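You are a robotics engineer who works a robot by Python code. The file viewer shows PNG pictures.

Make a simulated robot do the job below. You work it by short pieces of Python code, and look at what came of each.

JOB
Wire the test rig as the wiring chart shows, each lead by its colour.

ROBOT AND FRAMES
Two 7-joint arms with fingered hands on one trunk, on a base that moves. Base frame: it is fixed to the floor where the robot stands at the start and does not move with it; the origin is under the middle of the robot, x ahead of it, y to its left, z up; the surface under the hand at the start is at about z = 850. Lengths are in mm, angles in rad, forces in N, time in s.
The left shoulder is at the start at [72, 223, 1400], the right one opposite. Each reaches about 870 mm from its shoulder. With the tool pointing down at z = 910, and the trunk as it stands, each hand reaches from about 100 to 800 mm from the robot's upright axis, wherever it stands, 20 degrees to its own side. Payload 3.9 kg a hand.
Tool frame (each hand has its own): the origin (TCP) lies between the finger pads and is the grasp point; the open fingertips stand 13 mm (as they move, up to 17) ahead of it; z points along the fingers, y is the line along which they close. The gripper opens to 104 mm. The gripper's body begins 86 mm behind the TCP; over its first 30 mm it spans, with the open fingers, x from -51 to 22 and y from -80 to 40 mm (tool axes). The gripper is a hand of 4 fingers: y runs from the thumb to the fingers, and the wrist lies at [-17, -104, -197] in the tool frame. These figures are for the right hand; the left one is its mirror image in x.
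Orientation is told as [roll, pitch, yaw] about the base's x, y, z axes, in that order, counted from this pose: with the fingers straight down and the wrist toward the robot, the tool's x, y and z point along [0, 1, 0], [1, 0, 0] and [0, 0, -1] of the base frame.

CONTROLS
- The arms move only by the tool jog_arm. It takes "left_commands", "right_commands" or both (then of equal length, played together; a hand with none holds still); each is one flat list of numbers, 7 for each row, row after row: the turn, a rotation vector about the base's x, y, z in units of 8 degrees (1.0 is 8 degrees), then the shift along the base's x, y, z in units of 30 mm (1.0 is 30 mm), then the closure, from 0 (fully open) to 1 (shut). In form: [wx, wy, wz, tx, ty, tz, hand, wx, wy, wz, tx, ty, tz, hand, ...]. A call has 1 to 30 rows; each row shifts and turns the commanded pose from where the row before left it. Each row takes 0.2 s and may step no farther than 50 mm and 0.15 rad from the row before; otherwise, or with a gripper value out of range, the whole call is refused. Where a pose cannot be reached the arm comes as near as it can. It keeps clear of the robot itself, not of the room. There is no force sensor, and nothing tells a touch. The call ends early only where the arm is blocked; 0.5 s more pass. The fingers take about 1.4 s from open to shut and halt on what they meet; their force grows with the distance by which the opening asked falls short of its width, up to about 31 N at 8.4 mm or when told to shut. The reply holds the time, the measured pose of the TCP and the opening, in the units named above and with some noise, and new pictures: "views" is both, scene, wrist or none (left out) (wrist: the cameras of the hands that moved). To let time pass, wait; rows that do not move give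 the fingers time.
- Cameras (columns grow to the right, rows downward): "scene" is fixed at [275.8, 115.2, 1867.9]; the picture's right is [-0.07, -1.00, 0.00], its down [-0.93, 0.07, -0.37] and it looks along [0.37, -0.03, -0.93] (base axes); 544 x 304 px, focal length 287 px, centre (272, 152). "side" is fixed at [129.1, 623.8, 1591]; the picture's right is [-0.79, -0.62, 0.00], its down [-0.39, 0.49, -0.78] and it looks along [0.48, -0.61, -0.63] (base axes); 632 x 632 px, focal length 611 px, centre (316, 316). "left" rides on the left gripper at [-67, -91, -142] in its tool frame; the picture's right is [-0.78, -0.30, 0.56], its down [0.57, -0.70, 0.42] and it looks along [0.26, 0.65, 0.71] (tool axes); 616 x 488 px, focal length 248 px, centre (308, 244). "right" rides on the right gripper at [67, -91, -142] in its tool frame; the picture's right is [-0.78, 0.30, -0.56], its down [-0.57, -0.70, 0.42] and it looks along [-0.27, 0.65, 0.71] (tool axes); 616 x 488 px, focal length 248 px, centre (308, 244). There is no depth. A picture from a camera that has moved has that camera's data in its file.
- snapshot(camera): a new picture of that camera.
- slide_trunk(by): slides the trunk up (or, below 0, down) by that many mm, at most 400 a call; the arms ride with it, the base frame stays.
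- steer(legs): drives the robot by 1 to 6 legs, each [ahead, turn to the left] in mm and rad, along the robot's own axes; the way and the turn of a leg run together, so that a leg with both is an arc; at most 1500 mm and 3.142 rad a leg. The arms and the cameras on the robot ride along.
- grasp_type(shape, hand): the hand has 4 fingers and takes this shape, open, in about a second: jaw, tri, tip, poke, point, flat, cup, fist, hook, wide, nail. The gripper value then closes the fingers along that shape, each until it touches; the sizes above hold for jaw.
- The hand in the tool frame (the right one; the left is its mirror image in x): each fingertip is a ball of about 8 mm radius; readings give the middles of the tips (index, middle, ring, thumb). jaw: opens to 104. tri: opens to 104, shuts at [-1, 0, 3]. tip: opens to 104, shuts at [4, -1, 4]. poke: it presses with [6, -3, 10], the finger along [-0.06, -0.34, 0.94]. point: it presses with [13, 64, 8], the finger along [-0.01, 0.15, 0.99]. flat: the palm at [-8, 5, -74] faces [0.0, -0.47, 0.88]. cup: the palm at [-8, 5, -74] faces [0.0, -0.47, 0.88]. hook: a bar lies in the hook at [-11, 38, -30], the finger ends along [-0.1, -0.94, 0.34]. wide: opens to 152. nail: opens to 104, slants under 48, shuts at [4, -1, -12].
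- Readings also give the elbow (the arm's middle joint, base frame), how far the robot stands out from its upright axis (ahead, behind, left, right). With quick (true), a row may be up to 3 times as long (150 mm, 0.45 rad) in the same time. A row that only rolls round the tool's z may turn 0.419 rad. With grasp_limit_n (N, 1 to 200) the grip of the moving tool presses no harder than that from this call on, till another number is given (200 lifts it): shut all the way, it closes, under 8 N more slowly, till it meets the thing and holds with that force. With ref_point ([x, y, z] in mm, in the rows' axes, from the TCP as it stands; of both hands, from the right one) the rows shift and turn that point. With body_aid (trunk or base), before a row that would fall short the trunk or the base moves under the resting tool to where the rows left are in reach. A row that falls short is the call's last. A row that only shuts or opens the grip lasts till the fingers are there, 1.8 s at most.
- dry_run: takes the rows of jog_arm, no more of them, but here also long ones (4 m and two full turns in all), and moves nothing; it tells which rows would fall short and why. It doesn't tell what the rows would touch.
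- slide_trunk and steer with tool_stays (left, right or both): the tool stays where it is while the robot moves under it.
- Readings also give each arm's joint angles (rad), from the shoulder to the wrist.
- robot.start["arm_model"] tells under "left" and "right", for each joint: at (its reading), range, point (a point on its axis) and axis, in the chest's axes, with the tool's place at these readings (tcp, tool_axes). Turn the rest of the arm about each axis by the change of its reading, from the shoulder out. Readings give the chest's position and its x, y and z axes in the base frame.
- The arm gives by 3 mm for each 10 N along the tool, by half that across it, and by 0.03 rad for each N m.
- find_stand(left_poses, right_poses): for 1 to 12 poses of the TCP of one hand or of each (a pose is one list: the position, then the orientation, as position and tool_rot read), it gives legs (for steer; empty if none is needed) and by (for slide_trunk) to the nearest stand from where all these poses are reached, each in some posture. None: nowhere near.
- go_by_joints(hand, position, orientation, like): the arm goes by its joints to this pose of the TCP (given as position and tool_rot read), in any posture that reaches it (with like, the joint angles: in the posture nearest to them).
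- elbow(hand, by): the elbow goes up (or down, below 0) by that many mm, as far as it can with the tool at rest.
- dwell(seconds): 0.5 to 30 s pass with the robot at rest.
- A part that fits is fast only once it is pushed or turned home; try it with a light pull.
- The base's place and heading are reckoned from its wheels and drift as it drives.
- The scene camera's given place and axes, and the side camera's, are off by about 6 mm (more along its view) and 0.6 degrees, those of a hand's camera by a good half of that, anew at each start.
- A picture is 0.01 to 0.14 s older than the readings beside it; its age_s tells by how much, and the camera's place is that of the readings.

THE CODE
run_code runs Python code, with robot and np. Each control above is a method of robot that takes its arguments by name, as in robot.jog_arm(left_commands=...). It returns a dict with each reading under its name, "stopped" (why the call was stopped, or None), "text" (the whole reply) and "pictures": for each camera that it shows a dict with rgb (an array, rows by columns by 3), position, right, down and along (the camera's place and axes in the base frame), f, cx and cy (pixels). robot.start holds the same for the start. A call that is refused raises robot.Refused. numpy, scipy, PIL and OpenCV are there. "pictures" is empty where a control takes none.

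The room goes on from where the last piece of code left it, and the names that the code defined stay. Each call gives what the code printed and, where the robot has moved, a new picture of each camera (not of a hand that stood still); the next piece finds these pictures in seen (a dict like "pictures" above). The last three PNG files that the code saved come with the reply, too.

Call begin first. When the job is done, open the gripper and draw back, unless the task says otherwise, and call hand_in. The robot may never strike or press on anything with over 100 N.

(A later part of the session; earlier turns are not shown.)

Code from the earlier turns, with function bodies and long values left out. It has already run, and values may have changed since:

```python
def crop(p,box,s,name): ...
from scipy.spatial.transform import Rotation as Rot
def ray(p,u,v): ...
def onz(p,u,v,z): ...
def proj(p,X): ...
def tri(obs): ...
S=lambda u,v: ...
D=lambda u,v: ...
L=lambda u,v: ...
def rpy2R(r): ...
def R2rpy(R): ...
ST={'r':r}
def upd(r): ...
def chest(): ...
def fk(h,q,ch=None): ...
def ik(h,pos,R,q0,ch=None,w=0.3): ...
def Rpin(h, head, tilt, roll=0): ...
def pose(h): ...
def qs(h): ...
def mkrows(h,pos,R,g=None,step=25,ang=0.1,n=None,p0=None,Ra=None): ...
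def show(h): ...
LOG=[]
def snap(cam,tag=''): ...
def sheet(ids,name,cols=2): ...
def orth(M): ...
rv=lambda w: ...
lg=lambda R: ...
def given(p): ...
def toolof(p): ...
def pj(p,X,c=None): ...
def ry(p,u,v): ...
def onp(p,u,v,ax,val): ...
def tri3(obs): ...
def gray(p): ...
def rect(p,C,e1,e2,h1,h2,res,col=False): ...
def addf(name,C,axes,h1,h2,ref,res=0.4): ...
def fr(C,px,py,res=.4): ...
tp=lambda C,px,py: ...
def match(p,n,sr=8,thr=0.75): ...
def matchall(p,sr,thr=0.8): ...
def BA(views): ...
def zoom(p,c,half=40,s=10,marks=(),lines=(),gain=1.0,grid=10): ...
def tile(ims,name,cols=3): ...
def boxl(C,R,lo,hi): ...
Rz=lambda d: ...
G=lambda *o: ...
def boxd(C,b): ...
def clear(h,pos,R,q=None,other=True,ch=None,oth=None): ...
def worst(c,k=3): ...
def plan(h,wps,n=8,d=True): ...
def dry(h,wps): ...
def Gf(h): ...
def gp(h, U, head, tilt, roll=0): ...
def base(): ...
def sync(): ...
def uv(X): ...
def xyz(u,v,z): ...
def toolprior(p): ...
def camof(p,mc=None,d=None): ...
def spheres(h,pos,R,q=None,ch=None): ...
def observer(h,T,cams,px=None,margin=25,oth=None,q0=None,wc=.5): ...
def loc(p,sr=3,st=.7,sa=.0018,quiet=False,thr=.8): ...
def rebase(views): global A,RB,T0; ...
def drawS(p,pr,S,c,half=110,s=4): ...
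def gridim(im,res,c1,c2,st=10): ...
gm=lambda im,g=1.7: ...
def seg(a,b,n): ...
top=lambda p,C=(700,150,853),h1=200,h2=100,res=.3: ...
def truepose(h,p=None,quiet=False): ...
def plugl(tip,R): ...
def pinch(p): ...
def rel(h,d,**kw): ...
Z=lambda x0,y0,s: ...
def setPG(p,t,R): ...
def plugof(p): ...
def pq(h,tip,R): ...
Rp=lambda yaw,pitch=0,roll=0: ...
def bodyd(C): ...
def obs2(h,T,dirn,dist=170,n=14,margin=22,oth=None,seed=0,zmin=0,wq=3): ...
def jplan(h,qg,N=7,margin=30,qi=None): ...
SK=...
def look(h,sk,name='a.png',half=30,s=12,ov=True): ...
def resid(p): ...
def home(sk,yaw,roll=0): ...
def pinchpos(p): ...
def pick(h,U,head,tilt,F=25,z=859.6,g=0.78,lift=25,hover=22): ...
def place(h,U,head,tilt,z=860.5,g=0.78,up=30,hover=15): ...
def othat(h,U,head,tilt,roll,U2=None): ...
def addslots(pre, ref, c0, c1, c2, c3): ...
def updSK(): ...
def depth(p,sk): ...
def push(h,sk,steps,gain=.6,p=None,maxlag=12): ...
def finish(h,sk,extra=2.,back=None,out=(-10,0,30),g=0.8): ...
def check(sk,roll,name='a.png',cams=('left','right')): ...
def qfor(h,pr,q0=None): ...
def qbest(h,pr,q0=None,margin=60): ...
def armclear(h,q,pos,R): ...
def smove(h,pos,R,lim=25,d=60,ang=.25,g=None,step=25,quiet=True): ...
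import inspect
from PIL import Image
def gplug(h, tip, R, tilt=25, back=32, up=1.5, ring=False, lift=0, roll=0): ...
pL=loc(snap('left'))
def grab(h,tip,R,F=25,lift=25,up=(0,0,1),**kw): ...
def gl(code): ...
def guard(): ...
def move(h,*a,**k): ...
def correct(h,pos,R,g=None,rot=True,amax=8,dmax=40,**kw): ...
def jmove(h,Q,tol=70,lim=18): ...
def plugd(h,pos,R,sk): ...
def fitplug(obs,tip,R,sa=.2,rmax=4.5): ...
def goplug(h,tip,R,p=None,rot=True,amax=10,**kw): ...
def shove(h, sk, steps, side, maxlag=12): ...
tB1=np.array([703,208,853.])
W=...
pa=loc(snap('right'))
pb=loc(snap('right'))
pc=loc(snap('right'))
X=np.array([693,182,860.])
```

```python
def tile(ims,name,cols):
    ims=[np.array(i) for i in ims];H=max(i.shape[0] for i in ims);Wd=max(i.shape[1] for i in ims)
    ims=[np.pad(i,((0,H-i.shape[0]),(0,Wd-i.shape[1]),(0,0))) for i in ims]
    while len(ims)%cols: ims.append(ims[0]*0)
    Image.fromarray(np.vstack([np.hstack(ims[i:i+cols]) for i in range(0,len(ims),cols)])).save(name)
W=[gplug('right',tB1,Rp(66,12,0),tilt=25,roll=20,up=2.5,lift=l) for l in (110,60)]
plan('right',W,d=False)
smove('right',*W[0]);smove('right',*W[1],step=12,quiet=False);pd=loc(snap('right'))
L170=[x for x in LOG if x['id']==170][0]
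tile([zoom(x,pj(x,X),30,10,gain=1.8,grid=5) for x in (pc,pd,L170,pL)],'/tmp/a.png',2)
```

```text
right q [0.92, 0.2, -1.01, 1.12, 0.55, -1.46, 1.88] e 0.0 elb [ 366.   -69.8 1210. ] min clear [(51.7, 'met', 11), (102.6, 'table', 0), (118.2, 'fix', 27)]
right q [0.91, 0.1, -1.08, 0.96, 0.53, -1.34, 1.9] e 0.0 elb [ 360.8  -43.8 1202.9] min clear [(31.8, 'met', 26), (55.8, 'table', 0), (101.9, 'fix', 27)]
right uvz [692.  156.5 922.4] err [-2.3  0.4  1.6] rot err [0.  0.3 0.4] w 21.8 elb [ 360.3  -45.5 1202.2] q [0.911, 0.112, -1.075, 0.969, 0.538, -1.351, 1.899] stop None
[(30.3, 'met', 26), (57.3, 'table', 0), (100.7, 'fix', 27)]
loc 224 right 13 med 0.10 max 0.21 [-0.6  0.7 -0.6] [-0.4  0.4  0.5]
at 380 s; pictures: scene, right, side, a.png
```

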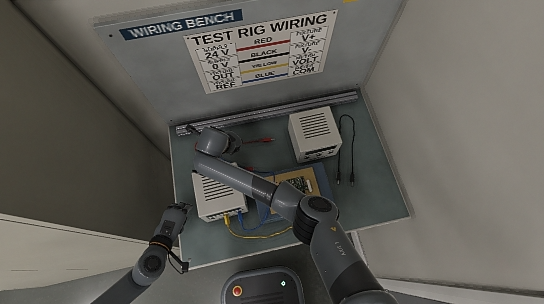

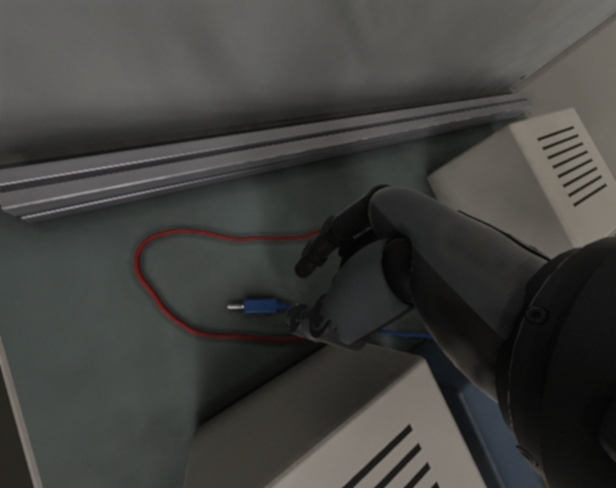

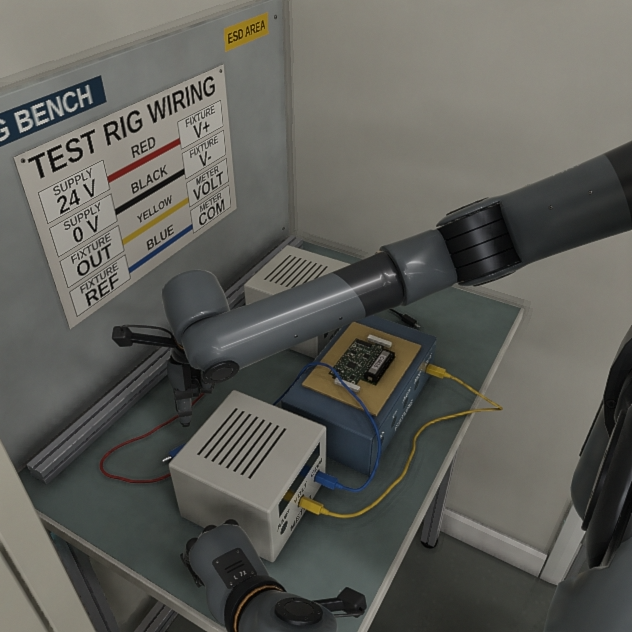

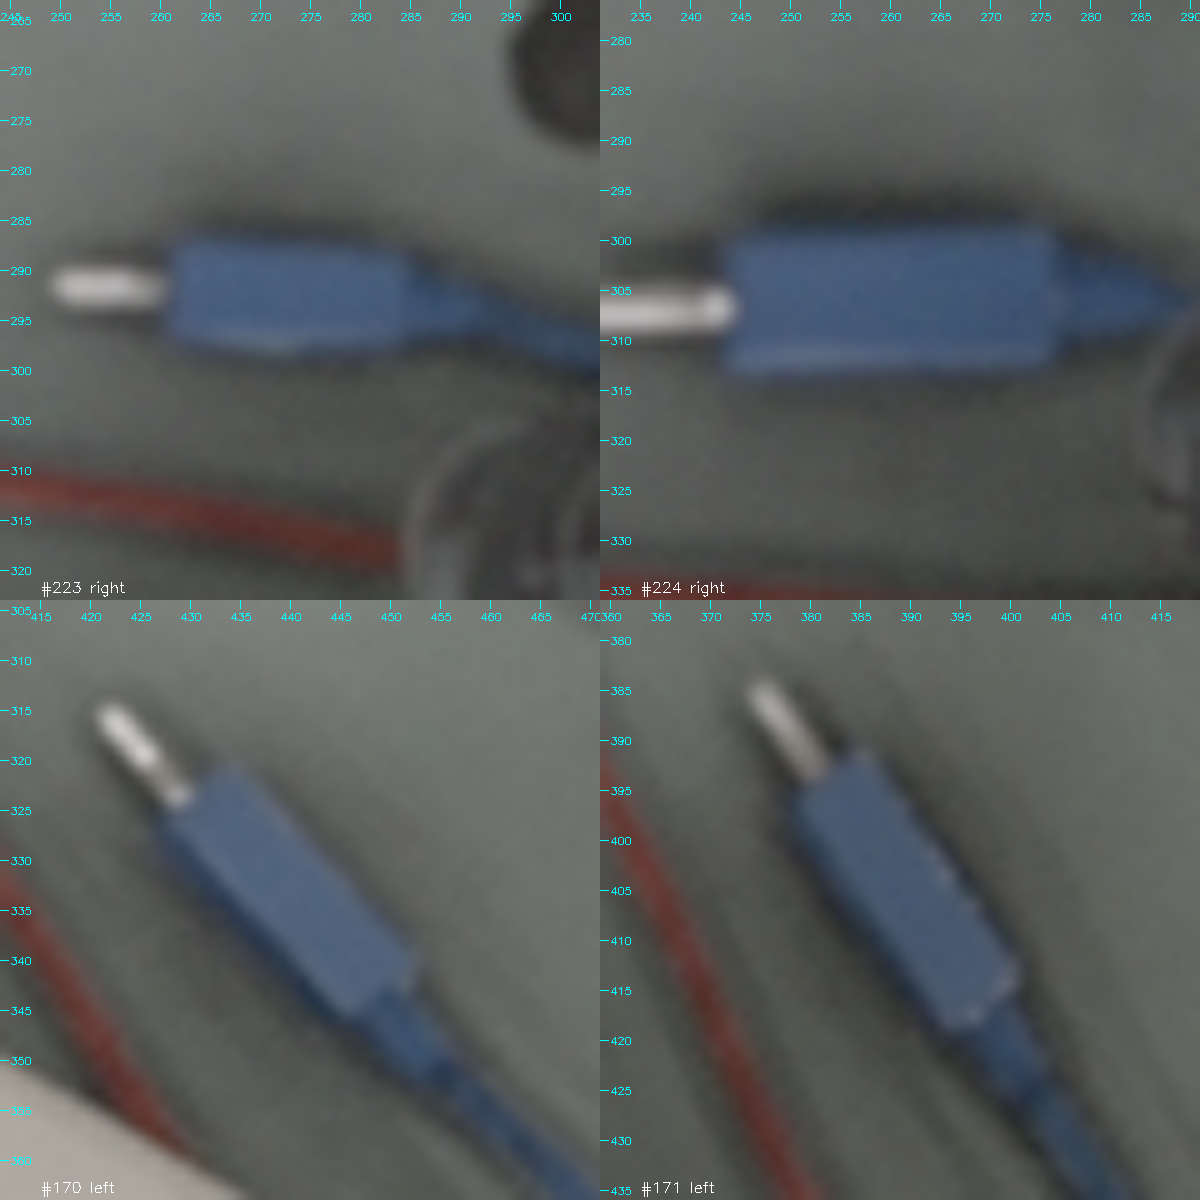

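```python
obR=[(pc,'tip',249.3,291.6),(pc,'base',260.6,292),(pc,'axis',291,294),(pd,'base',243.8,306.8),(pd,'axis',286,305.8),(pd,'axis',231,307.3)]
obL=[(L170,'tip',421.2,314.8),(L170,'base',429.3,324),(L170,'axis',454,349.5),(pL,'tip',374.7,384.6),(pL,'axis',401,424)]
t,R=fitplug(obR+obL,np.array([703,208,856.]),Rp(66,0,0),rmax=9)
t2,R2=fitplug(obR,np.array([703,208,856.]),Rp(66,0,0),rmax=9,sa=.03)
e_=Rot.from_matrix(R).as_euler('xyz',degrees=True)
tile([zoom(x,pj(x,X),35,9,gain=1.8,grid=5,lines=plugl(t,Rp(e_[2],e_[1],0))) for x in (pc,pd,L170,pL)],'/tmp/a.png',2)
for tilt,roll in ((25,10),(25,15),(20,15),(15,10),(15,15),(10,10),(10,15),(20,20)):
    p_,R_=gplug('right',t,Rp(e_[2],e_[1],0),tilt=tilt,roll=roll,up=3.6);q,e=ik('right',p_,R_,qs('right'))
    print(tilt,roll,np.round(q,2).tolist(),round(e,1),worst(clear('right',p_,R_,q)))
```

```text
plug tip [704.3 209.7 857.6] roll,pitch(down+),yaw [ 0.   1.4 66.7] res [[0.9, 0.5], [0.9, 0.9], [0.2], [-1.1, -0.1], [0.0], [0.6], [1.4, 0.8], [1.8, -0.2], [-0.1], [-3.0, -1.5], [-0.4]]
plug tip [704.5 210.2 863.2] roll,pitch(down+),yaw [ 0.   0.  66.6] res [[0.6, 0.1], [1.0, 0.6], [0.3], [-1.2, -0.1], [-0.2], [0.5]]
25 10 [0.77, 0.11, -1.19, 0.95, 0.28, -1.04, 2.11] 0.0 [(-16.6, 'met', 35), (1.4, 'table', 0), (65.0, 'fix', 35)]
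25 15 [0.79, 0.1, -1.15, 0.92, 0.39, -1.04, 2.02] 0.0 [(-10.6, 'met', 35), (0.2, 'table', 0), (68.9, 'fix', 35)]
20 15 [0.85, 0.05, -1.17, 0.84, 0.44, -1.09, 1.97] 0.0 [(-3.2, 'met', 35), (0.2, 'table', 0), (79.9, 'fix', 35)]
15 10 [0.88, 0.0, -1.24, 0.77, 0.39, -1.14, 2.0] 0.0 [(-4.0, 'met', 35), (1.4, 'table', 0), (87.1, 'fix', 33)]
15 15 [0.91, -0.02, -1.19, 0.72, 0.49, -1.13, 1.91] 0.0 [(0.2, 'table', 0), (3.7, 'met', 35), (90.9, 'fix', 35)]
10 10 [0.94, -0.08, -1.27, 0.63, 0.46, -1.16, 1.93] 0.0 [(1.4, 'table', 0), (1.8, 'met', 35), (94.6, 'fix', 33)]
10 15 [0.99, -0.11, -1.26, 0.54, 0.6, -1.13, 1.84] 0.0 [(0.2, 'table', 0), (10.1, 'met', 35), (98.8, 'fix', 33)]
20 20 [0.88, 0.03, -1.12, 0.77, 0.55, -1.09, 1.88] 0.0 [(-1.0, 'table', 0), (4.2, 'met', 35), (84.2, 'fix', 35)]
at 380 s; pictures: a.png
```

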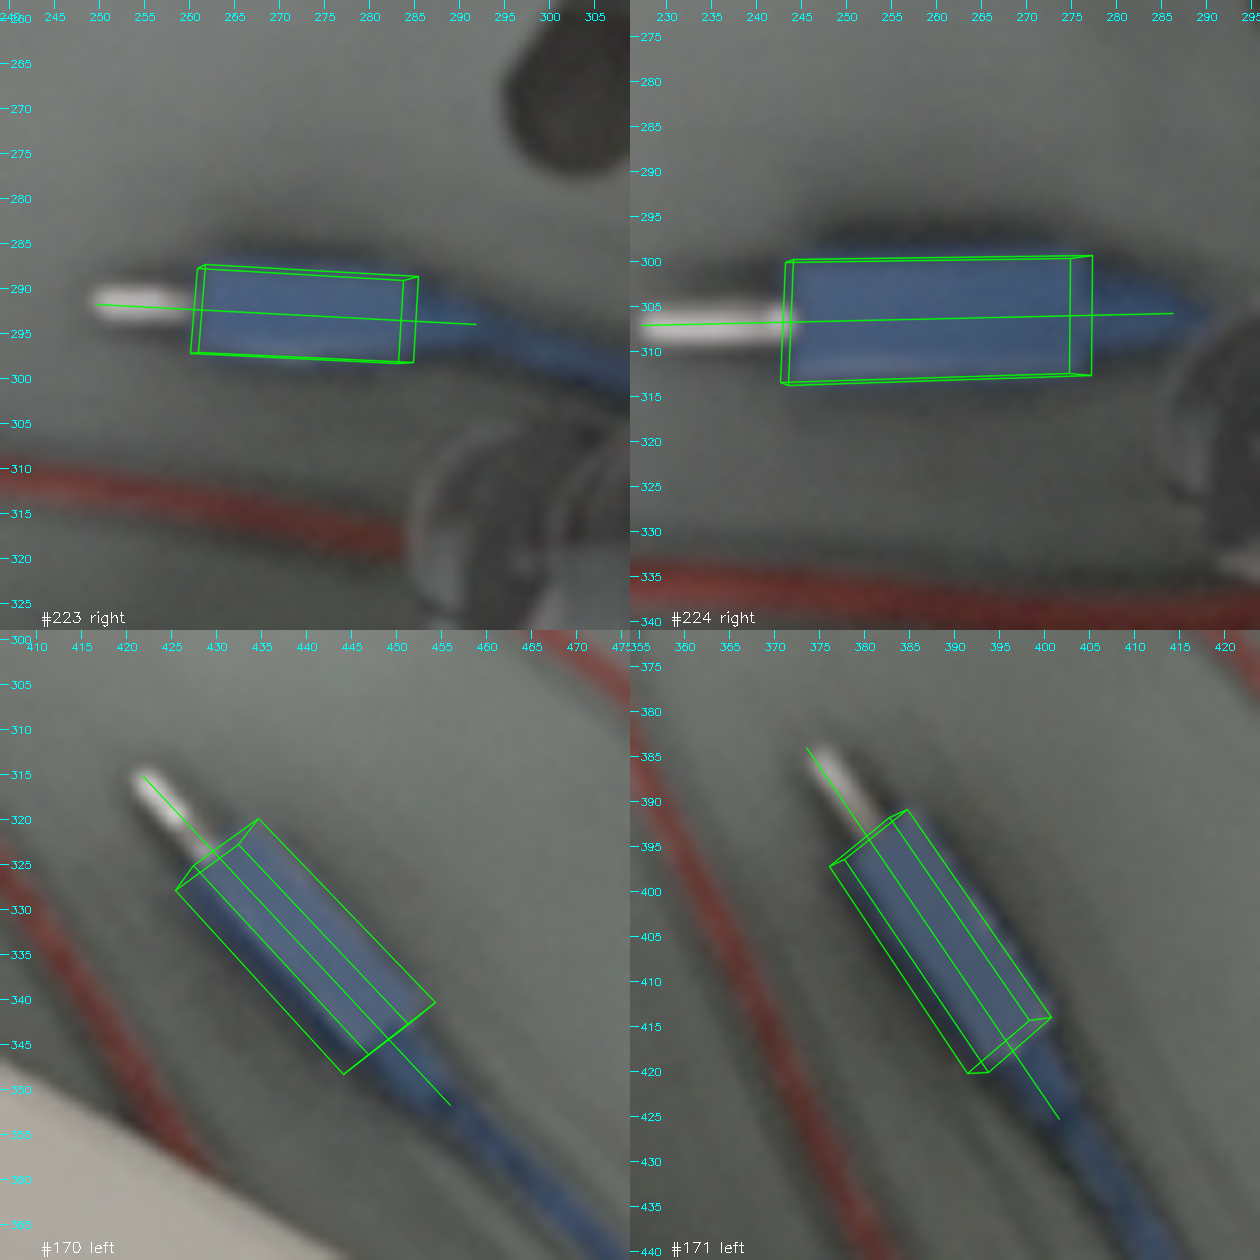

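```python
tB1=np.array([704.2,209.7,856.]);RB1=Rp(66.7,0,0)
kw=dict(tilt=12,roll=15,up=6.3,back=30)
W=[gplug('right',tB1,RB1,lift=l,**kw) for l in (45,0)]
plan('right',W)
smove('right',*W[0],step=12,g=0.79)
pg0,pg1=grab('right',tB1,RB1,F=8,lift=4,**kw)
print(worst(clear('right',*pose('right'),qs('right'))))
tile([zoom(x,pj(x,pinchpos(x)),45,7,gain=1.8,grid=10) for x in (pg0,pg1)],'/tmp/a.png',2)
```

```text
right q [0.92, 0.08, -1.14, 0.92, 0.5, -1.28, 1.87] e 0.0 elb [ 358.6  -36.3 1201.4] min clear [(31.8, 'met', 26), (43.3, 'table', 0), (102.2, 'fix', 27)]
right q [0.93, -0.05, -1.2, 0.66, 0.52, -1.13, 1.88] e 0.0 elb [ 351.8    3.4 1201.5] min clear [(0.5, 'table', 0), (6.8, 'met', 35), (95.3, 'fix', 33)]
every row is in reach
no features 225
correct [ -0.1   9.1 -32.9] [-0.2 -0.5 -0.1]
no features 226
correct [ -2.3   3.9 -15.3] [ 0.5  0.2 -0.2]
no features 227
correct [-2.6  1.4 -6.7] [0.3 0.6 0.4]
no features 228
widths 4.0 3.5
Traceback (most recent call last):
  File "code129", line 7, in <module>
    pg0,pg1=grab('right',tB1,RB1,F=8,lift=4,**kw)
            ~~~~^^^^^^^^^^^^^^^^^^^^^^^^^^^^^^^^^
  File "code101", line 12, in grab
    if lift: rel(h,np.array(up)*lift,step=7,quiet=True)
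             ~~~^^^^^^^^^^^^^^^^^^^^^^^^^^^^^^^^^^^^^^^
  File "code36", line 3, in rel
    def rel(h,d,**kw): return move(h,CMD[h][0]+RB@np.array(d,float),**kw)
                                               ~~^~~~~~~~~~~~~~~~~~
ValueError: matmul: Input operand 1 does not have enough dimensions (has 0, gufunc core with signature (n?,k),(k,m?)->(n?,m?) requires 1)
at 386 s; pictures: scene, right, side
```

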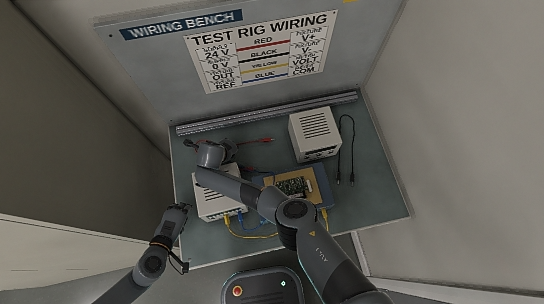

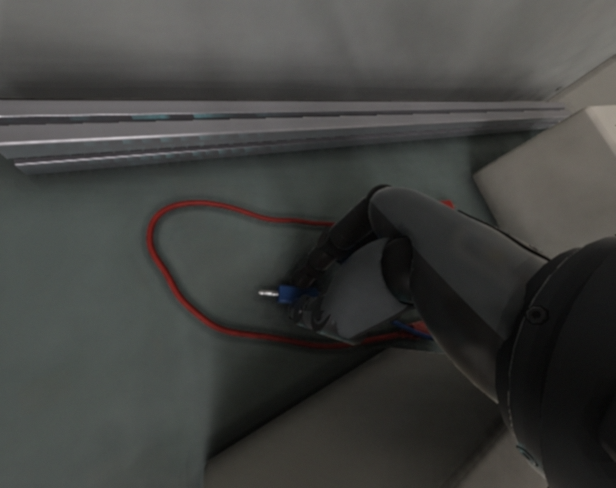

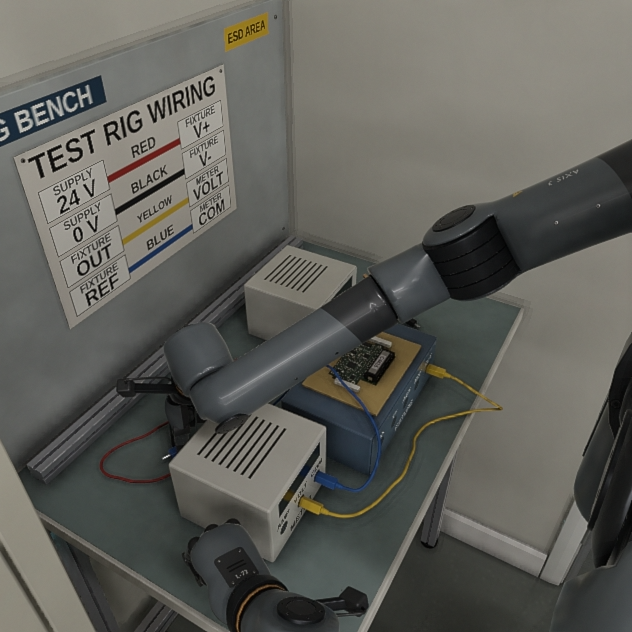

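```python
def grab(h,tip,R,F=25,rise=25,dirn=(0,0,1),**kw):
    correct(h,*gplug(h,tip,R,lift=16,**kw),step=8)
    correct(h,*gplug(h,tip,R,lift=1,**kw),step=6)
    correct(h,*gplug(h,tip,R,lift=0,**kw),step=3,rot=False)
    p0=loc(snap(h))
    move(h,g=1.0,grasp_limit_n=5,quiet=True);w5=ST['r'][h+'_grip_width']
    move(h,g=1.0,grasp_limit_n=F,n=3,quiet=True);print('widths',w5,ST['r'][h+'_grip_width'])
    if rise: rel(h,np.array(dirn)*rise,step=7,quiet=True)
    p=loc(snap(h));print('lifted',pinchpos(p),ST['r'][h+'_grip_width'],ST['r'][h+'_fingertips'])
    return p0,p
pg0=loc(snap('right'));print(pinchpos(pg0));show('right')
rel('right',(3,0,16),step=6,quiet=True)
pg1=loc(snap('right'));print(pinchpos(pg1),ST['r']['right_fingertips']);show('right')
t,R=plugof(pg1)
tile([zoom(x,pj(x,pinchpos(x)),45,7,gain=2,grid=10,lines=l) for x,l in ((pg0,[]),(pg1,[]),(pg1,plugl(t,R)))],'/tmp/a.png',3)
```

```text
no features 229
[698.3 178.2 862.7]
right uvz [695.7 173.6 865.8] err [ 7.2 -4.4 13. ] rot err [-0.3 -1.   0. ] w 3.5 elb [ 360.8   -1.3 1214.6] q [1.002, -0.019, -1.382, 0.663, 0.677, -1.079, 1.95] stop None
no features 230
[692.6 184.1 866.7] [[6.9, 3.8, 4.1], [-10.7, -2.1, -56.4], [-30.4, -5.1, -63.7], [-0.9, -11.2, 1.6]]
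right uvz [690.7 180.1 869.2] err [-1.7  0.7  0.4] rot err [-0.1  0.3  0.5] w 2.9 elb [ 361.1  -10.7 1211.8] q [0.995, 0.014, -1.36, 0.738, 0.675, -1.119, 1.95] stop None
at 387 s; pictures: scene, right, side, a.png
```

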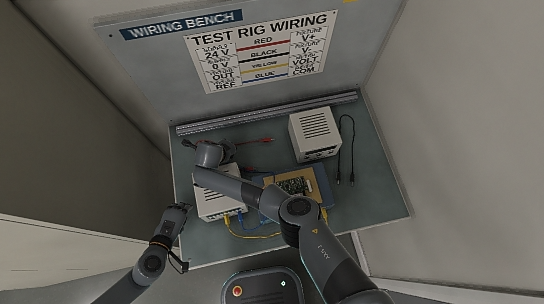

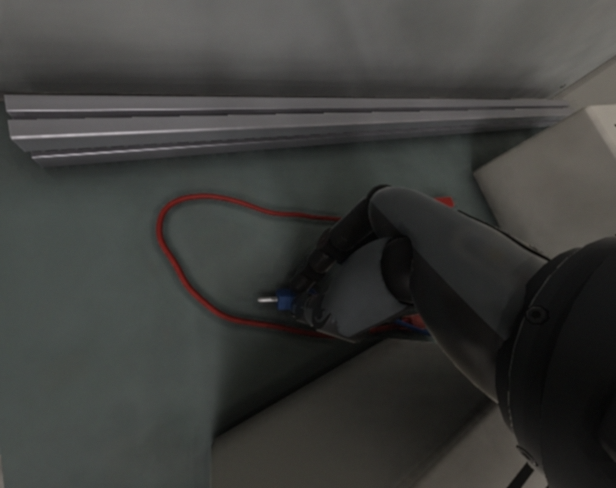

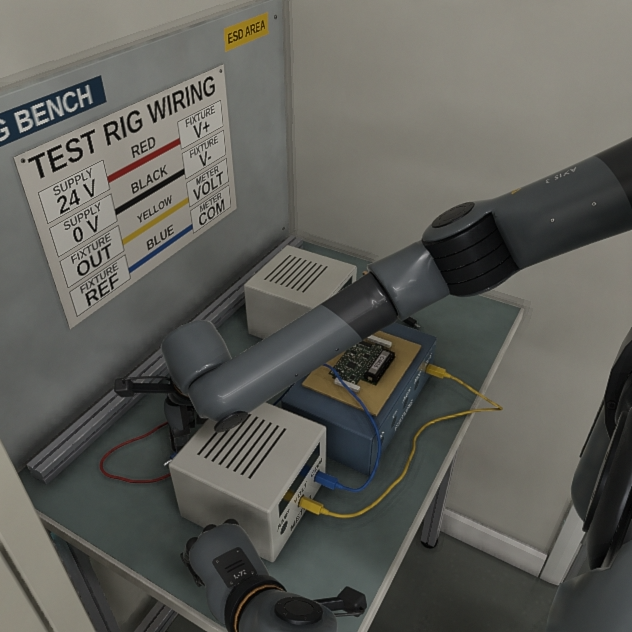

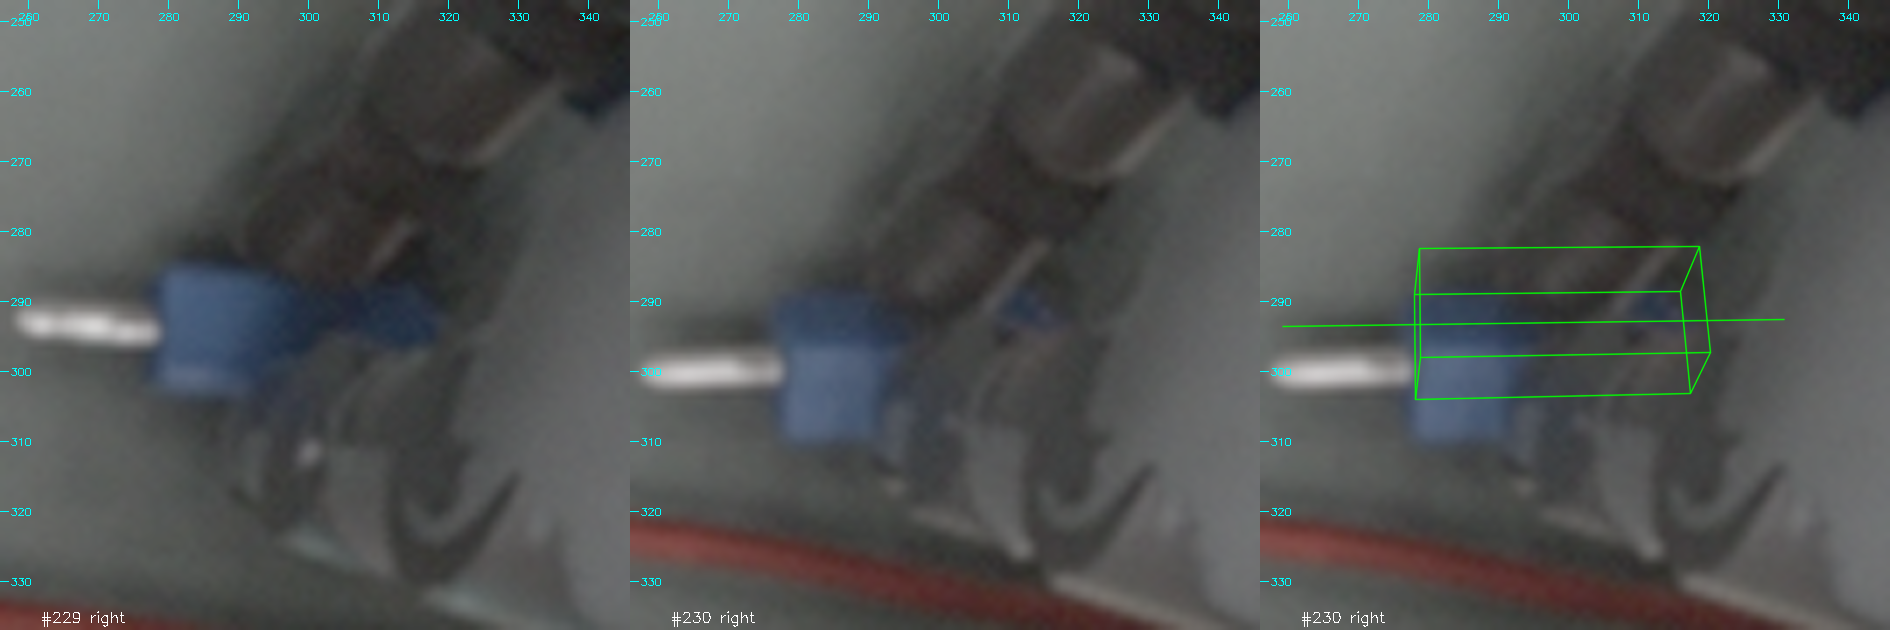

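```python
rel('right',(20,4,-1.5),step=6,quiet=True);x1=loc(snap('right'))
rel('right',(22,5,-0.5),step=6,quiet=True);x2=loc(snap('right'));show('right')
move('right',g=0.78,quiet=True);x3=loc(snap('right'))
rel('right',(0,-5,35),step=8,quiet=True);x4=loc(snap('right'));print(pinchpos(x4))
tile([zoom(x,pj(x,pinchpos(x)),45,7,gain=2,grid=10) for x in (x1,x2,x3)]+[top(x4,(730,195,862),45,45,.143)],'/tmp/a.png',2)
```

```text
no features 231
right uvz [711.6 183.8 871.6] err [-21.7  -7.8   4.8] rot err [-0.1  0.1 -0. ] w 0.0 elb [ 356.9   59.3 1244.6] q [1.208, -0.23, -2.033, 0.295, 1.504, -0.885, 1.845] stop None
Traceback (most recent call last):
  File "code131", line 3, in <module>
    rel('right',(22,5,-0.5),step=6,quiet=True);x2=loc(snap('right'));show('right')
    ~~~^^^^^^^^^^^^^^^^^^^^^^^^^^^^^^^^^^^^^^^
  File "code36", line 3, in rel
    def rel(h,d,**kw): return move(h,CMD[h][0]+RB@np.array(d,float),**kw)
                              ~~~~^^^^^^^^^^^^^^^^^^^^^^^^^^^^^^^^^^^^^^^
  File "code103", line 12, in move
    def move(h,*a,**k): guard();return _mv(h,*a,**k)
                                       ~~~^^^^^^^^^^
  File "code98", line 14, in move
    show(h);CMD[h]=[pp,RR];raise RuntimeError('fell short: '+r['text'][:200]+' ... '+r['text'][-400:])
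                           ^^^^^^^^^^^^^^^^^^^^^^^^^^^^^^^^^^^^^^^^^^^^^^^^^^^^^^^^^^^^^^^^^^^^^^^^^^^
RuntimeError: fell short: time: 389.2
left_position: [459.8, 395.6, 888.2]
left_tool_rot: [0.125, -0.432, -0.356]
left_grip_width: 22.0
left_shape: tip
left_fingertips: [[-8.0, 18.5, 5.3], [11.0, -3.8, -46.5], [30.5, -7.7, -54 ... r as the arm can: row 1 (row 1: the arm is stretched; short by 6.0 mm and 0.0 rad)
right joints allow a turn about the tool's z of: [0.0, 0.0]
trunk travel left (down, up): [-825.0, 115.0]
robot x, y, heading: [29.5, 175.0, 0.078]
stands out: [701.0, 241.0, 536.0, 303.0]
chest position: [31.9, 177.2, 1372.7]
chest axes: [[0.9969, 0.0783, 0.0003], [-0.0783, 0.9969, -0.0003], [-0.0003, 0.0003, 1.0]]
at 389 s; pictures: scene, right, side
```

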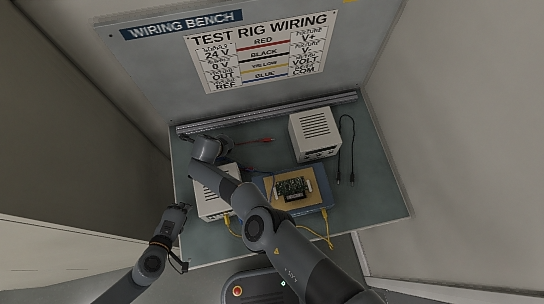

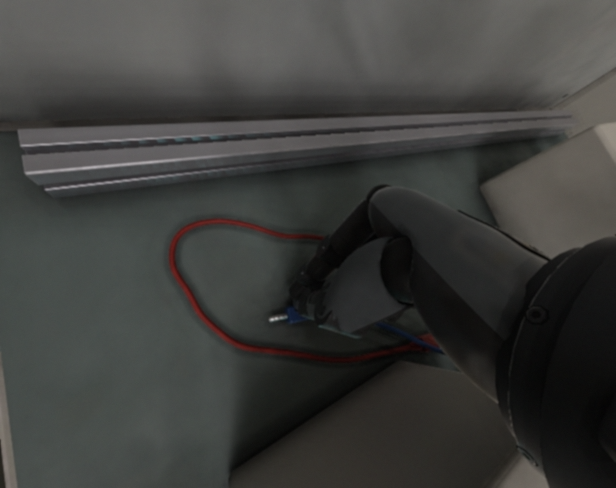

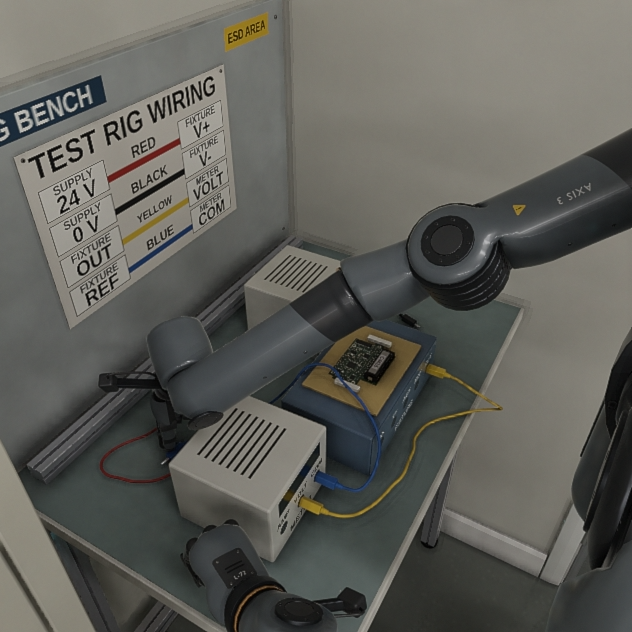

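```python
sync()
rel('right',(-3,-6,30),step=8,quiet=True)
move('right',g=0.78,quiet=True)
rel('right',(-8,-10,25),step=8);x4=loc(snap('right'));print(pinchpos(x4))
tile([zoom(x4,pj(x4,(700,185,858)),45,7,gain=2,grid=10),top(x4,(700,185,862),45,45,.143)],'/tmp/a.png',2)
```

```text
right uvz [698.8 168.2 923. ] err [-1.9  0.1 -3.6] rot err [-0.   0.1 -0. ] w 22.3 elb [ 414.6  -24.3 1334.4] q [1.494, 0.157, -2.066, 1.061, 1.398, -0.892, 2.232] stop None
loc 232 right 11 med 0.07 max 0.14 [ 0.3 -0.1 -0.2] [-1.1 -0.4  0. ]
[701.  171.8 920.4]
at 393 s; pictures: scene, right, side, a.png
```

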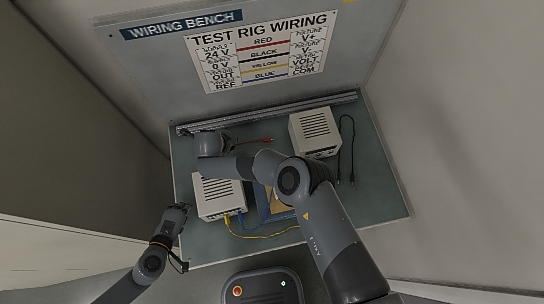

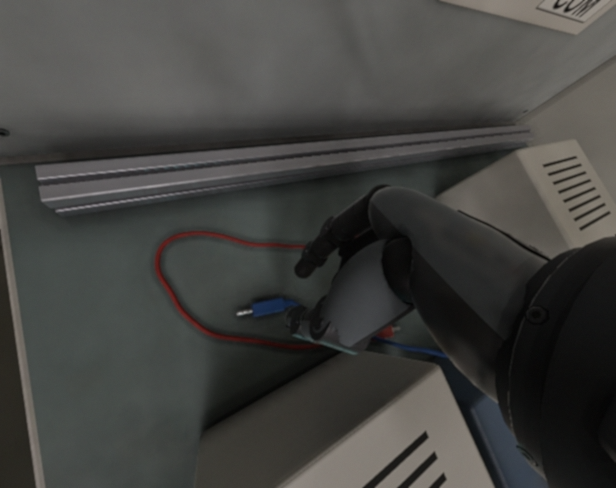

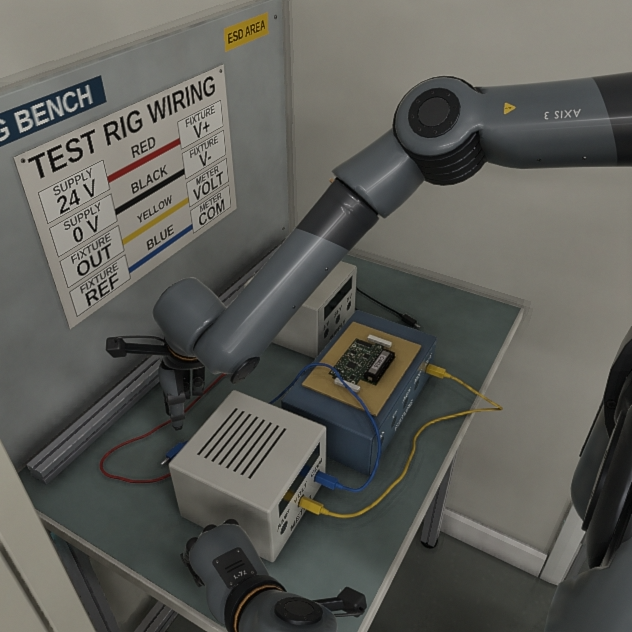

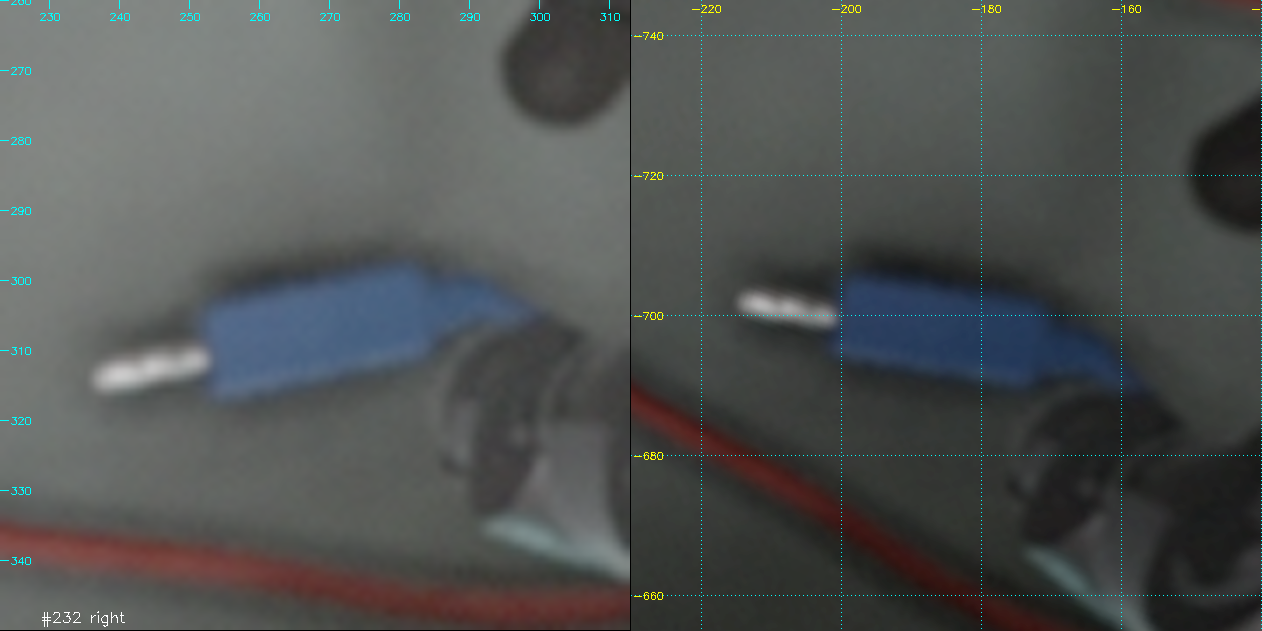

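```python
upd(robot.elbow(hand='right',by=-120));show('right')
x4=loc(snap('right'))
tB1=np.array([702,214.5,856.]);RB1=Rp(81,0,0)
ch0=ST['r']['chest position']
for tilt in (25,20,15,10,5):
  out=[]
  for roll in (0,4,8):
    p_,R_=gplug('right',tB1,RB1,tilt=tilt,roll=roll,up=4.2);q,e=ik('right',p_,R_,qs('right'));c=clear('right',p_,R_,q)
    out.append((roll,round(float(c['met'].min()),1),round(float(q[3]),2),round(e,1)))
  p_,R_=gplug('right',SK['REF']+[14,0,0],Rp(.5,0,0),tilt=tilt,up=3);c=clear('right',p_,R_,None)
  print(tilt,out,'at REF',round(float(c['fix'].min()),1),int(c['fix'].argmin()),plugd('right',p_,R_,'OUT'))
tile([zoom(x4,pj(x4,(700,185,858)),45,7,gain=2,grid=10,lines=plugl(tB1,RB1))],'/tmp/a.png',1)
```

```text
right uvz [699.1 168.  923.2] err [-1.6  0.  -3.4] rot err [-0.2  0.2  0. ] w 22.3 elb [ 369.3  -42.7 1215.7] q [0.977, 0.115, -1.203, 0.946, 0.593, -1.286, 1.909] stop None
loc 233 right 10 med 0.05 max 0.09 [-0.1 -0.   0.3] [-0.7  0.  -0.1]
25 [(0, -27.6, 1.0, np.float64(0.0)), (4, -22.0, 0.99, np.float64(0.0)), (8, -14.8, 0.98, np.float64(0.0))] at REF 8.8 1 (6.6, 3)
20 [(0, -22.4, 0.97, np.float64(0.0)), (4, -16.1, 0.96, np.float64(0.0)), (8, -8.8, 0.93, np.float64(0.0))] at REF 8.2 12 (6.8, 3)
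15 [(0, -17.7, 0.92, np.float64(0.0)), (4, -10.9, 0.9, np.float64(0.0)), (8, -3.4, 0.86, np.float64(0.0))] at REF 6.6 15 (6.9, 3)
10 [(0, -13.7, 0.85, np.float64(0.0)), (4, -6.4, 0.82, np.float64(0.0)), (8, 1.3, 0.78, np.float64(0.0))] at REF 3.1 15 (6.9, 3)
5 [(0, -10.3, 0.76, np.float64(0.0)), (4, -2.7, 0.72, np.float64(0.0)), (8, 5.3, 0.65, np.float64(0.0))] at REF -0.5 15 (7.0, 3)
at 394 s; pictures: scene, side, a.png
```

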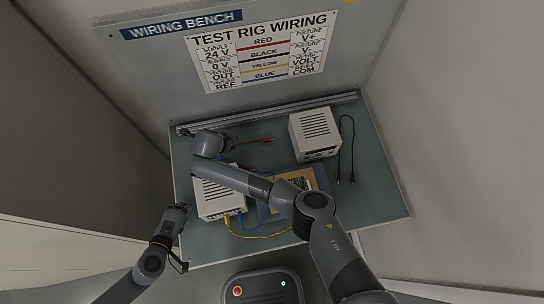

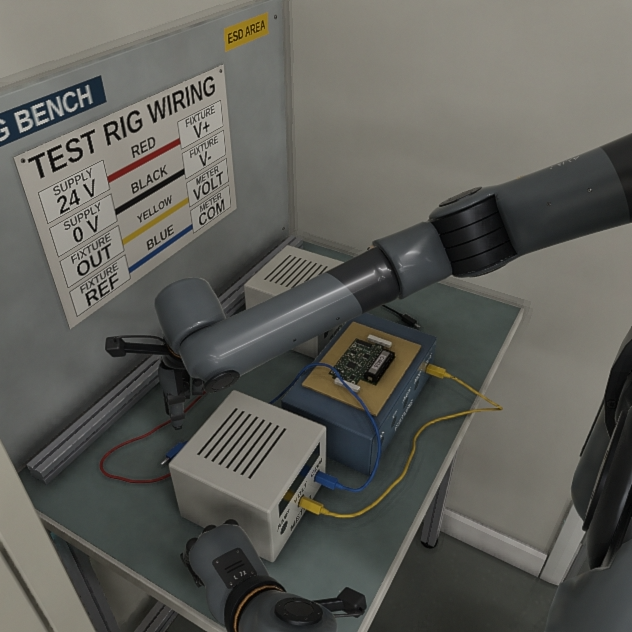

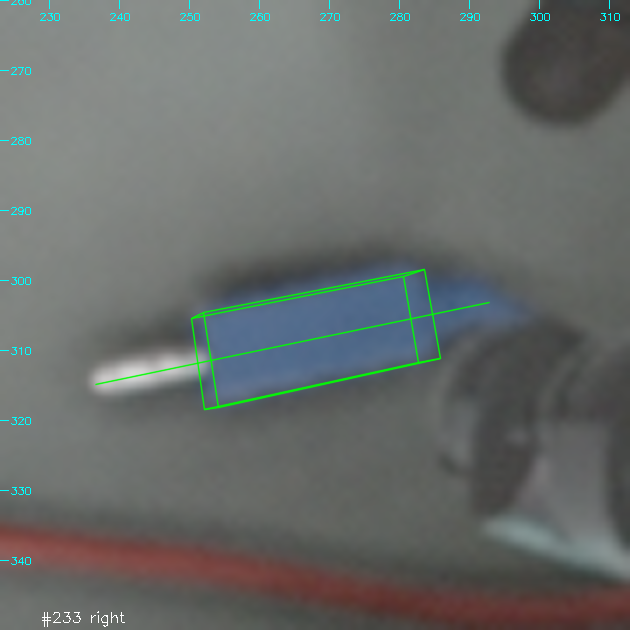

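```python
smove('right',*gp('right',(690,150,1010),60,15,12))
smove('right',*gp('right',(690,30,1020),60,15,10),quiet=False);y1=loc(snap('right'))
smove('right',*gp('right',(680,10,1000),120,10,0),quiet=False);y2=loc(snap('right'))
X=np.array([650,90,875.])
tile([zoom(x,pj(x,X),100,4,gain=1.8,grid=20) for x in (y1,y2)],'/tmp/a.png',2)
```

```text
right uvz [ 686.    26.1 1019.2] err [-1.7  0.  -3.1] rot err [-0.2  0.3  0.1] w 22.3 elb [ 331.4 -192.  1222.5] q [0.801, 0.62, -0.997, 1.611, 0.538, -1.457, 1.845] stop None
[(96.8, 'sup', 29), (98.2, 'met', 1), (120.3, 'pcb', 1)]
loc 234 right 3 med 0.05 max 0.05 [ 0.7 -0.2  0.3] [ 0.3 -0.3  0.2]
right uvz [ 680.9    5.5 1000.2] err [-1.1 -0.6 -2.5] rot err [-0.1 -0.   0. ] w 22.3 elb [ 305.3 -254.8 1261.4] q [0.812, 0.902, -1.127, 1.672, 0.846, -0.754, 0.796] stop None
[(88.8, 'sup', 27), (99.5, 'wall', 40), (100.7, 'pcb', 12)]
loc 235 right 13 med 0.07 max 0.46 [-0.3  0.3 -0.5] [-0.8 -1.3  0.4]
at 404 s; pictures: scene, right, side, a.png
```

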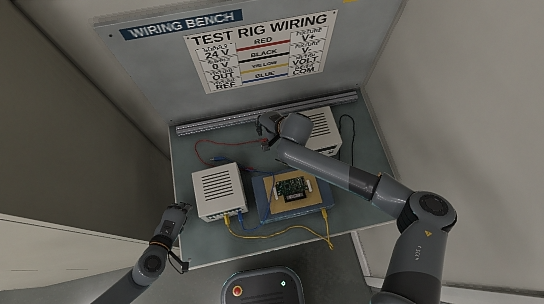

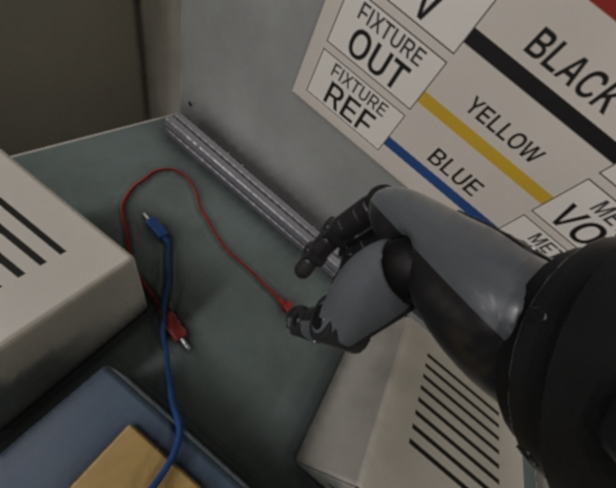

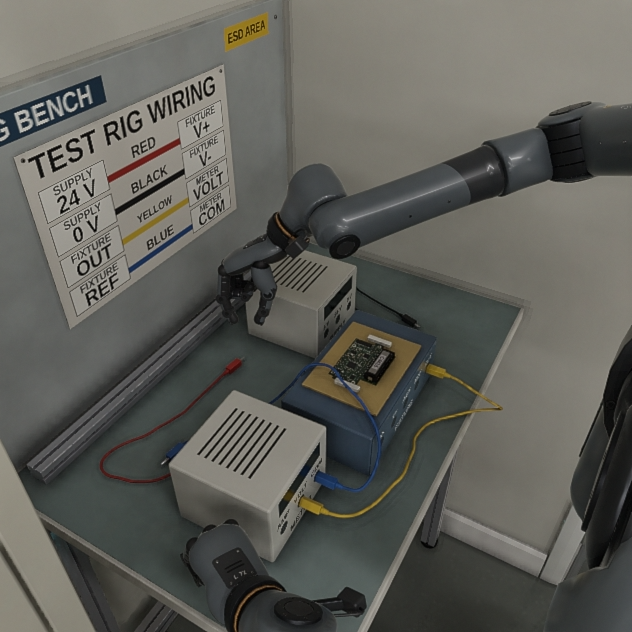

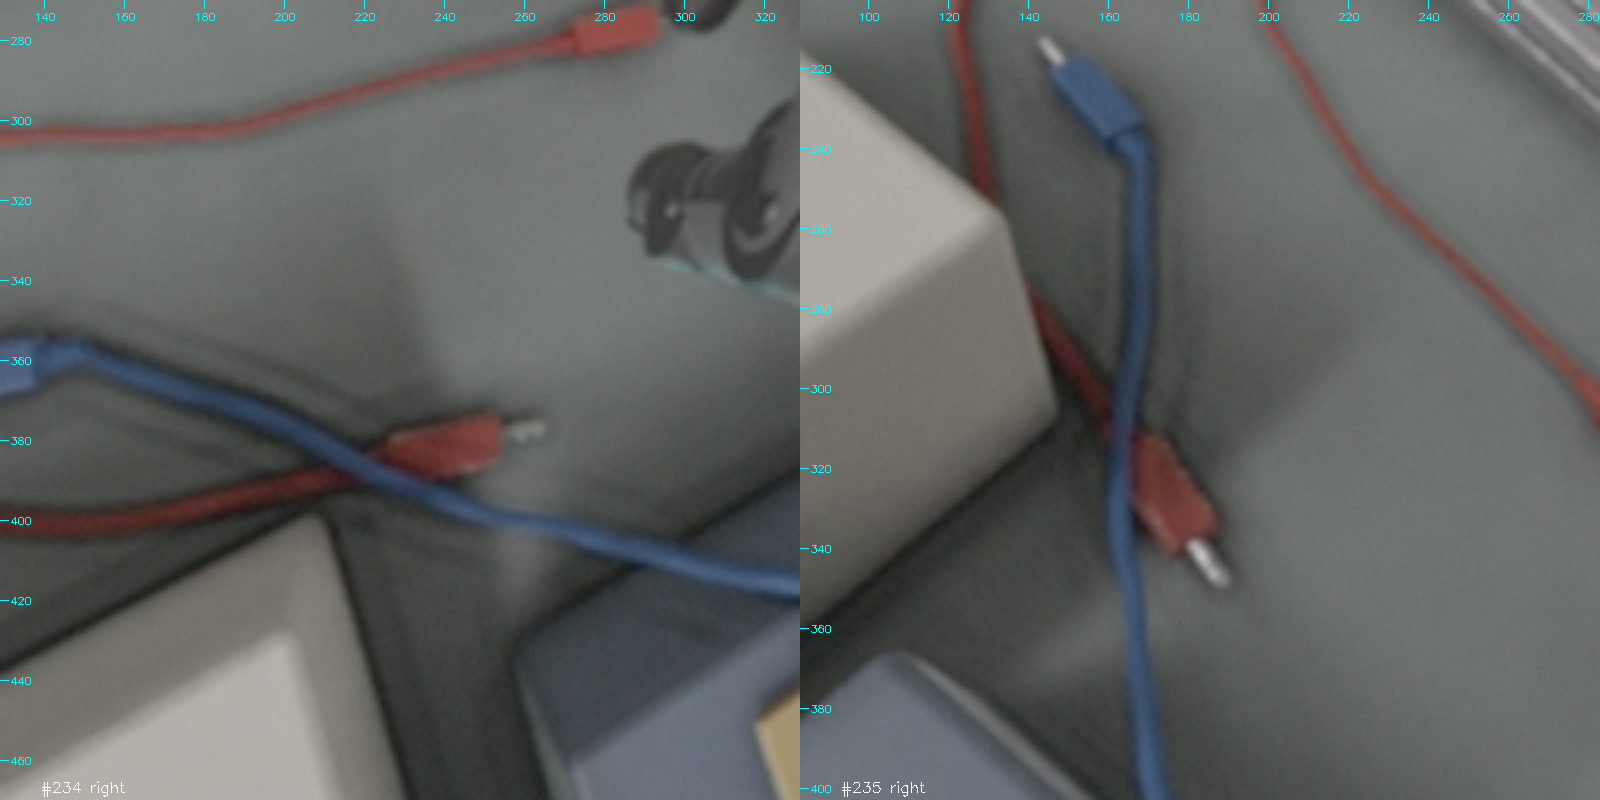

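```python
from scipy.ndimage import map_coordinates,gaussian_filter
sd=snap('side');sc_=snap('scene')
def colr(p,col):
    I=p['rgb'].astype(float)+4;r,g,b=I[...,0],I[...,1],I[...,2]
    if col=='blue': return np.clip((b/r-1.45)/.4,0,1)
    if col=='red': return np.clip((r/g-1.3)/.5,0,1)
    if col=='yellow': return np.clip((r/b-1.6)/.5,0,1)
    if col=='black': L=I.mean(2);return np.clip((gaussian_filter(L,6)-L)/gaussian_filter(L,6)/.3,0,1)
def trace(p,pts,others,col,z0=850,z1=1050):
    M=[gaussian_filter(colr(o,col),1.0) for o in others];t_,R_=camof(p);out=[]
    for u_,v_ in pts:
        zs=np.arange(z0,z1,1.);Xs=np.array([onp(p,u_,v_,z) for z in zs]);s=0
        ss=[map_coordinates(m,pj(o,Xs)[:,::-1].T,order=1,cval=0) for o,m in zip(others,M)];s=sum(ss)
        i=s.argmax();out.append(Xs[i]);print((u_,v_),Xs[i].round(),[round(float(a[i]),2) for a in ss],[int(zs[a.argmax()]) for a in ss])
    return np.array(out)
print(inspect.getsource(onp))
Cb=trace(y2,[(167.5,245),(168,270),(166,295),(163,320),(163,340),(167,360),(169,385),(175,410),(180,435),(172,460),(160,480)],[y1,sd,sc_,pa,pb,x4],'blue')
```

```text
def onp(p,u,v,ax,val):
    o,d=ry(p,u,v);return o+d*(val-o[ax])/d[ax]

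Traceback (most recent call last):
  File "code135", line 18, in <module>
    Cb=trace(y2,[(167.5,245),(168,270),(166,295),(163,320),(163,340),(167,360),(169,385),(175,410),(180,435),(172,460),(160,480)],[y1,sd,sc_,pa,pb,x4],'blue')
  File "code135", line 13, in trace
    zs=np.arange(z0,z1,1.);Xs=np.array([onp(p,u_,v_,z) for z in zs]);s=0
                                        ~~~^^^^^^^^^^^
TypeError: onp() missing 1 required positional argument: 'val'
at 404 s; pictures: none, as the robot has not moved
```

```python
def trace(p,pts,others,col,z0=850,z1=1050):
    M=[gaussian_filter(colr(o,col),1.0) for o in others];out=[]
    for u_,v_ in pts:
        zs=np.arange(z0,z1,1.);Xs=np.array([onp(p,u_,v_,2,z) for z in zs])
        ss=[map_coordinates(m,pj(o,Xs)[:,::-1].T,order=1,cval=0) for o,m in zip(others,M)];s=sum(ss)
        i=s.argmax();out.append(Xs[i]);print((u_,v_),Xs[i].round(),[round(float(a[i]),2) for a in ss],[int(zs[a.argmax()]) for a in ss])
    return np.array(out)
Cb=trace(y2,[(167.5,245),(168,270),(166,295),(163,320),(163,340),(167,360),(169,385),(175,410),(180,435),(172,460),(160,480)],[y1,sd,sc_,pa,pb,x4],'blue')
print('R2 tip',tri3([(y1,265,377),(y2,189.8,349.3)]),'base',tri3([(y1,254,378.5),(y2,181,338.5)]))
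```

```text
(167.5, 245) [694. 164. 850.] [0.98, 0.0, 0.35, 0.02, 0.21, 0.98] [850, 853, 850, 850, 850, 850]
(168, 270) [672. 138. 850.] [0.98, 0.0, 0.0, 0.0, 0.11, 0.0] [856, 850, 853, 850, 850, 850]
(166, 295) [650. 115. 853.] [1.0, 0.0, 0.0, 0.0, 0.29, 0.0] [860, 850, 850, 850, 853, 886]
(163, 320) [625.  89. 881.] [0.99, 0.0, 0.07, 0.0, 0.0, 0.7] [882, 850, 871, 850, 902, 881]
(163, 340) [613.  75. 882.] [0.94, 0.0, 0.01, 0.54, 0.61, 0.84] [882, 907, 890, 882, 884, 910]
(167, 360) [602.  57. 900.] [1.0, 0.58, 0.22, 0.35, 0.01, 0.99] [905, 902, 906, 894, 888, 897]
(169, 385) [590.  40. 915.] [0.99, 0.52, 0.13, 0.18, 0.0, 0.0] [906, 916, 918, 914, 1018, 886]
(175, 410) [582.  24. 929.] [1.0, 0.67, 0.22, 0.55, 0.0, 0.0] [930, 929, 933, 929, 850, 869]
(180, 435) [574.  12. 943.] [0.99, 0.82, 0.46, 0.96, 0.0, 0.0] [934, 943, 936, 944, 850, 850]
(172, 460) [565.   7. 952.] [0.49, 0.88, 0.27, 0.89, 0.0, 0.0] [887, 951, 961, 954, 850, 850]
(160, 480) [556.   6. 957.] [0.33, 0.68, 0.03, 0.2, 0.0, 0.0] [952, 958, 980, 960, 850, 850]
R2 tip (array([624.4,  53.4, 858.9]), [[0.3, -0.5], [-0.6, -0.1]]) base (array([627.4,  66.8, 857.4]), [[-0.4, 0.7], [0.8, 0.1]])
at 404 s; pictures: none, as the robot has not moved
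```

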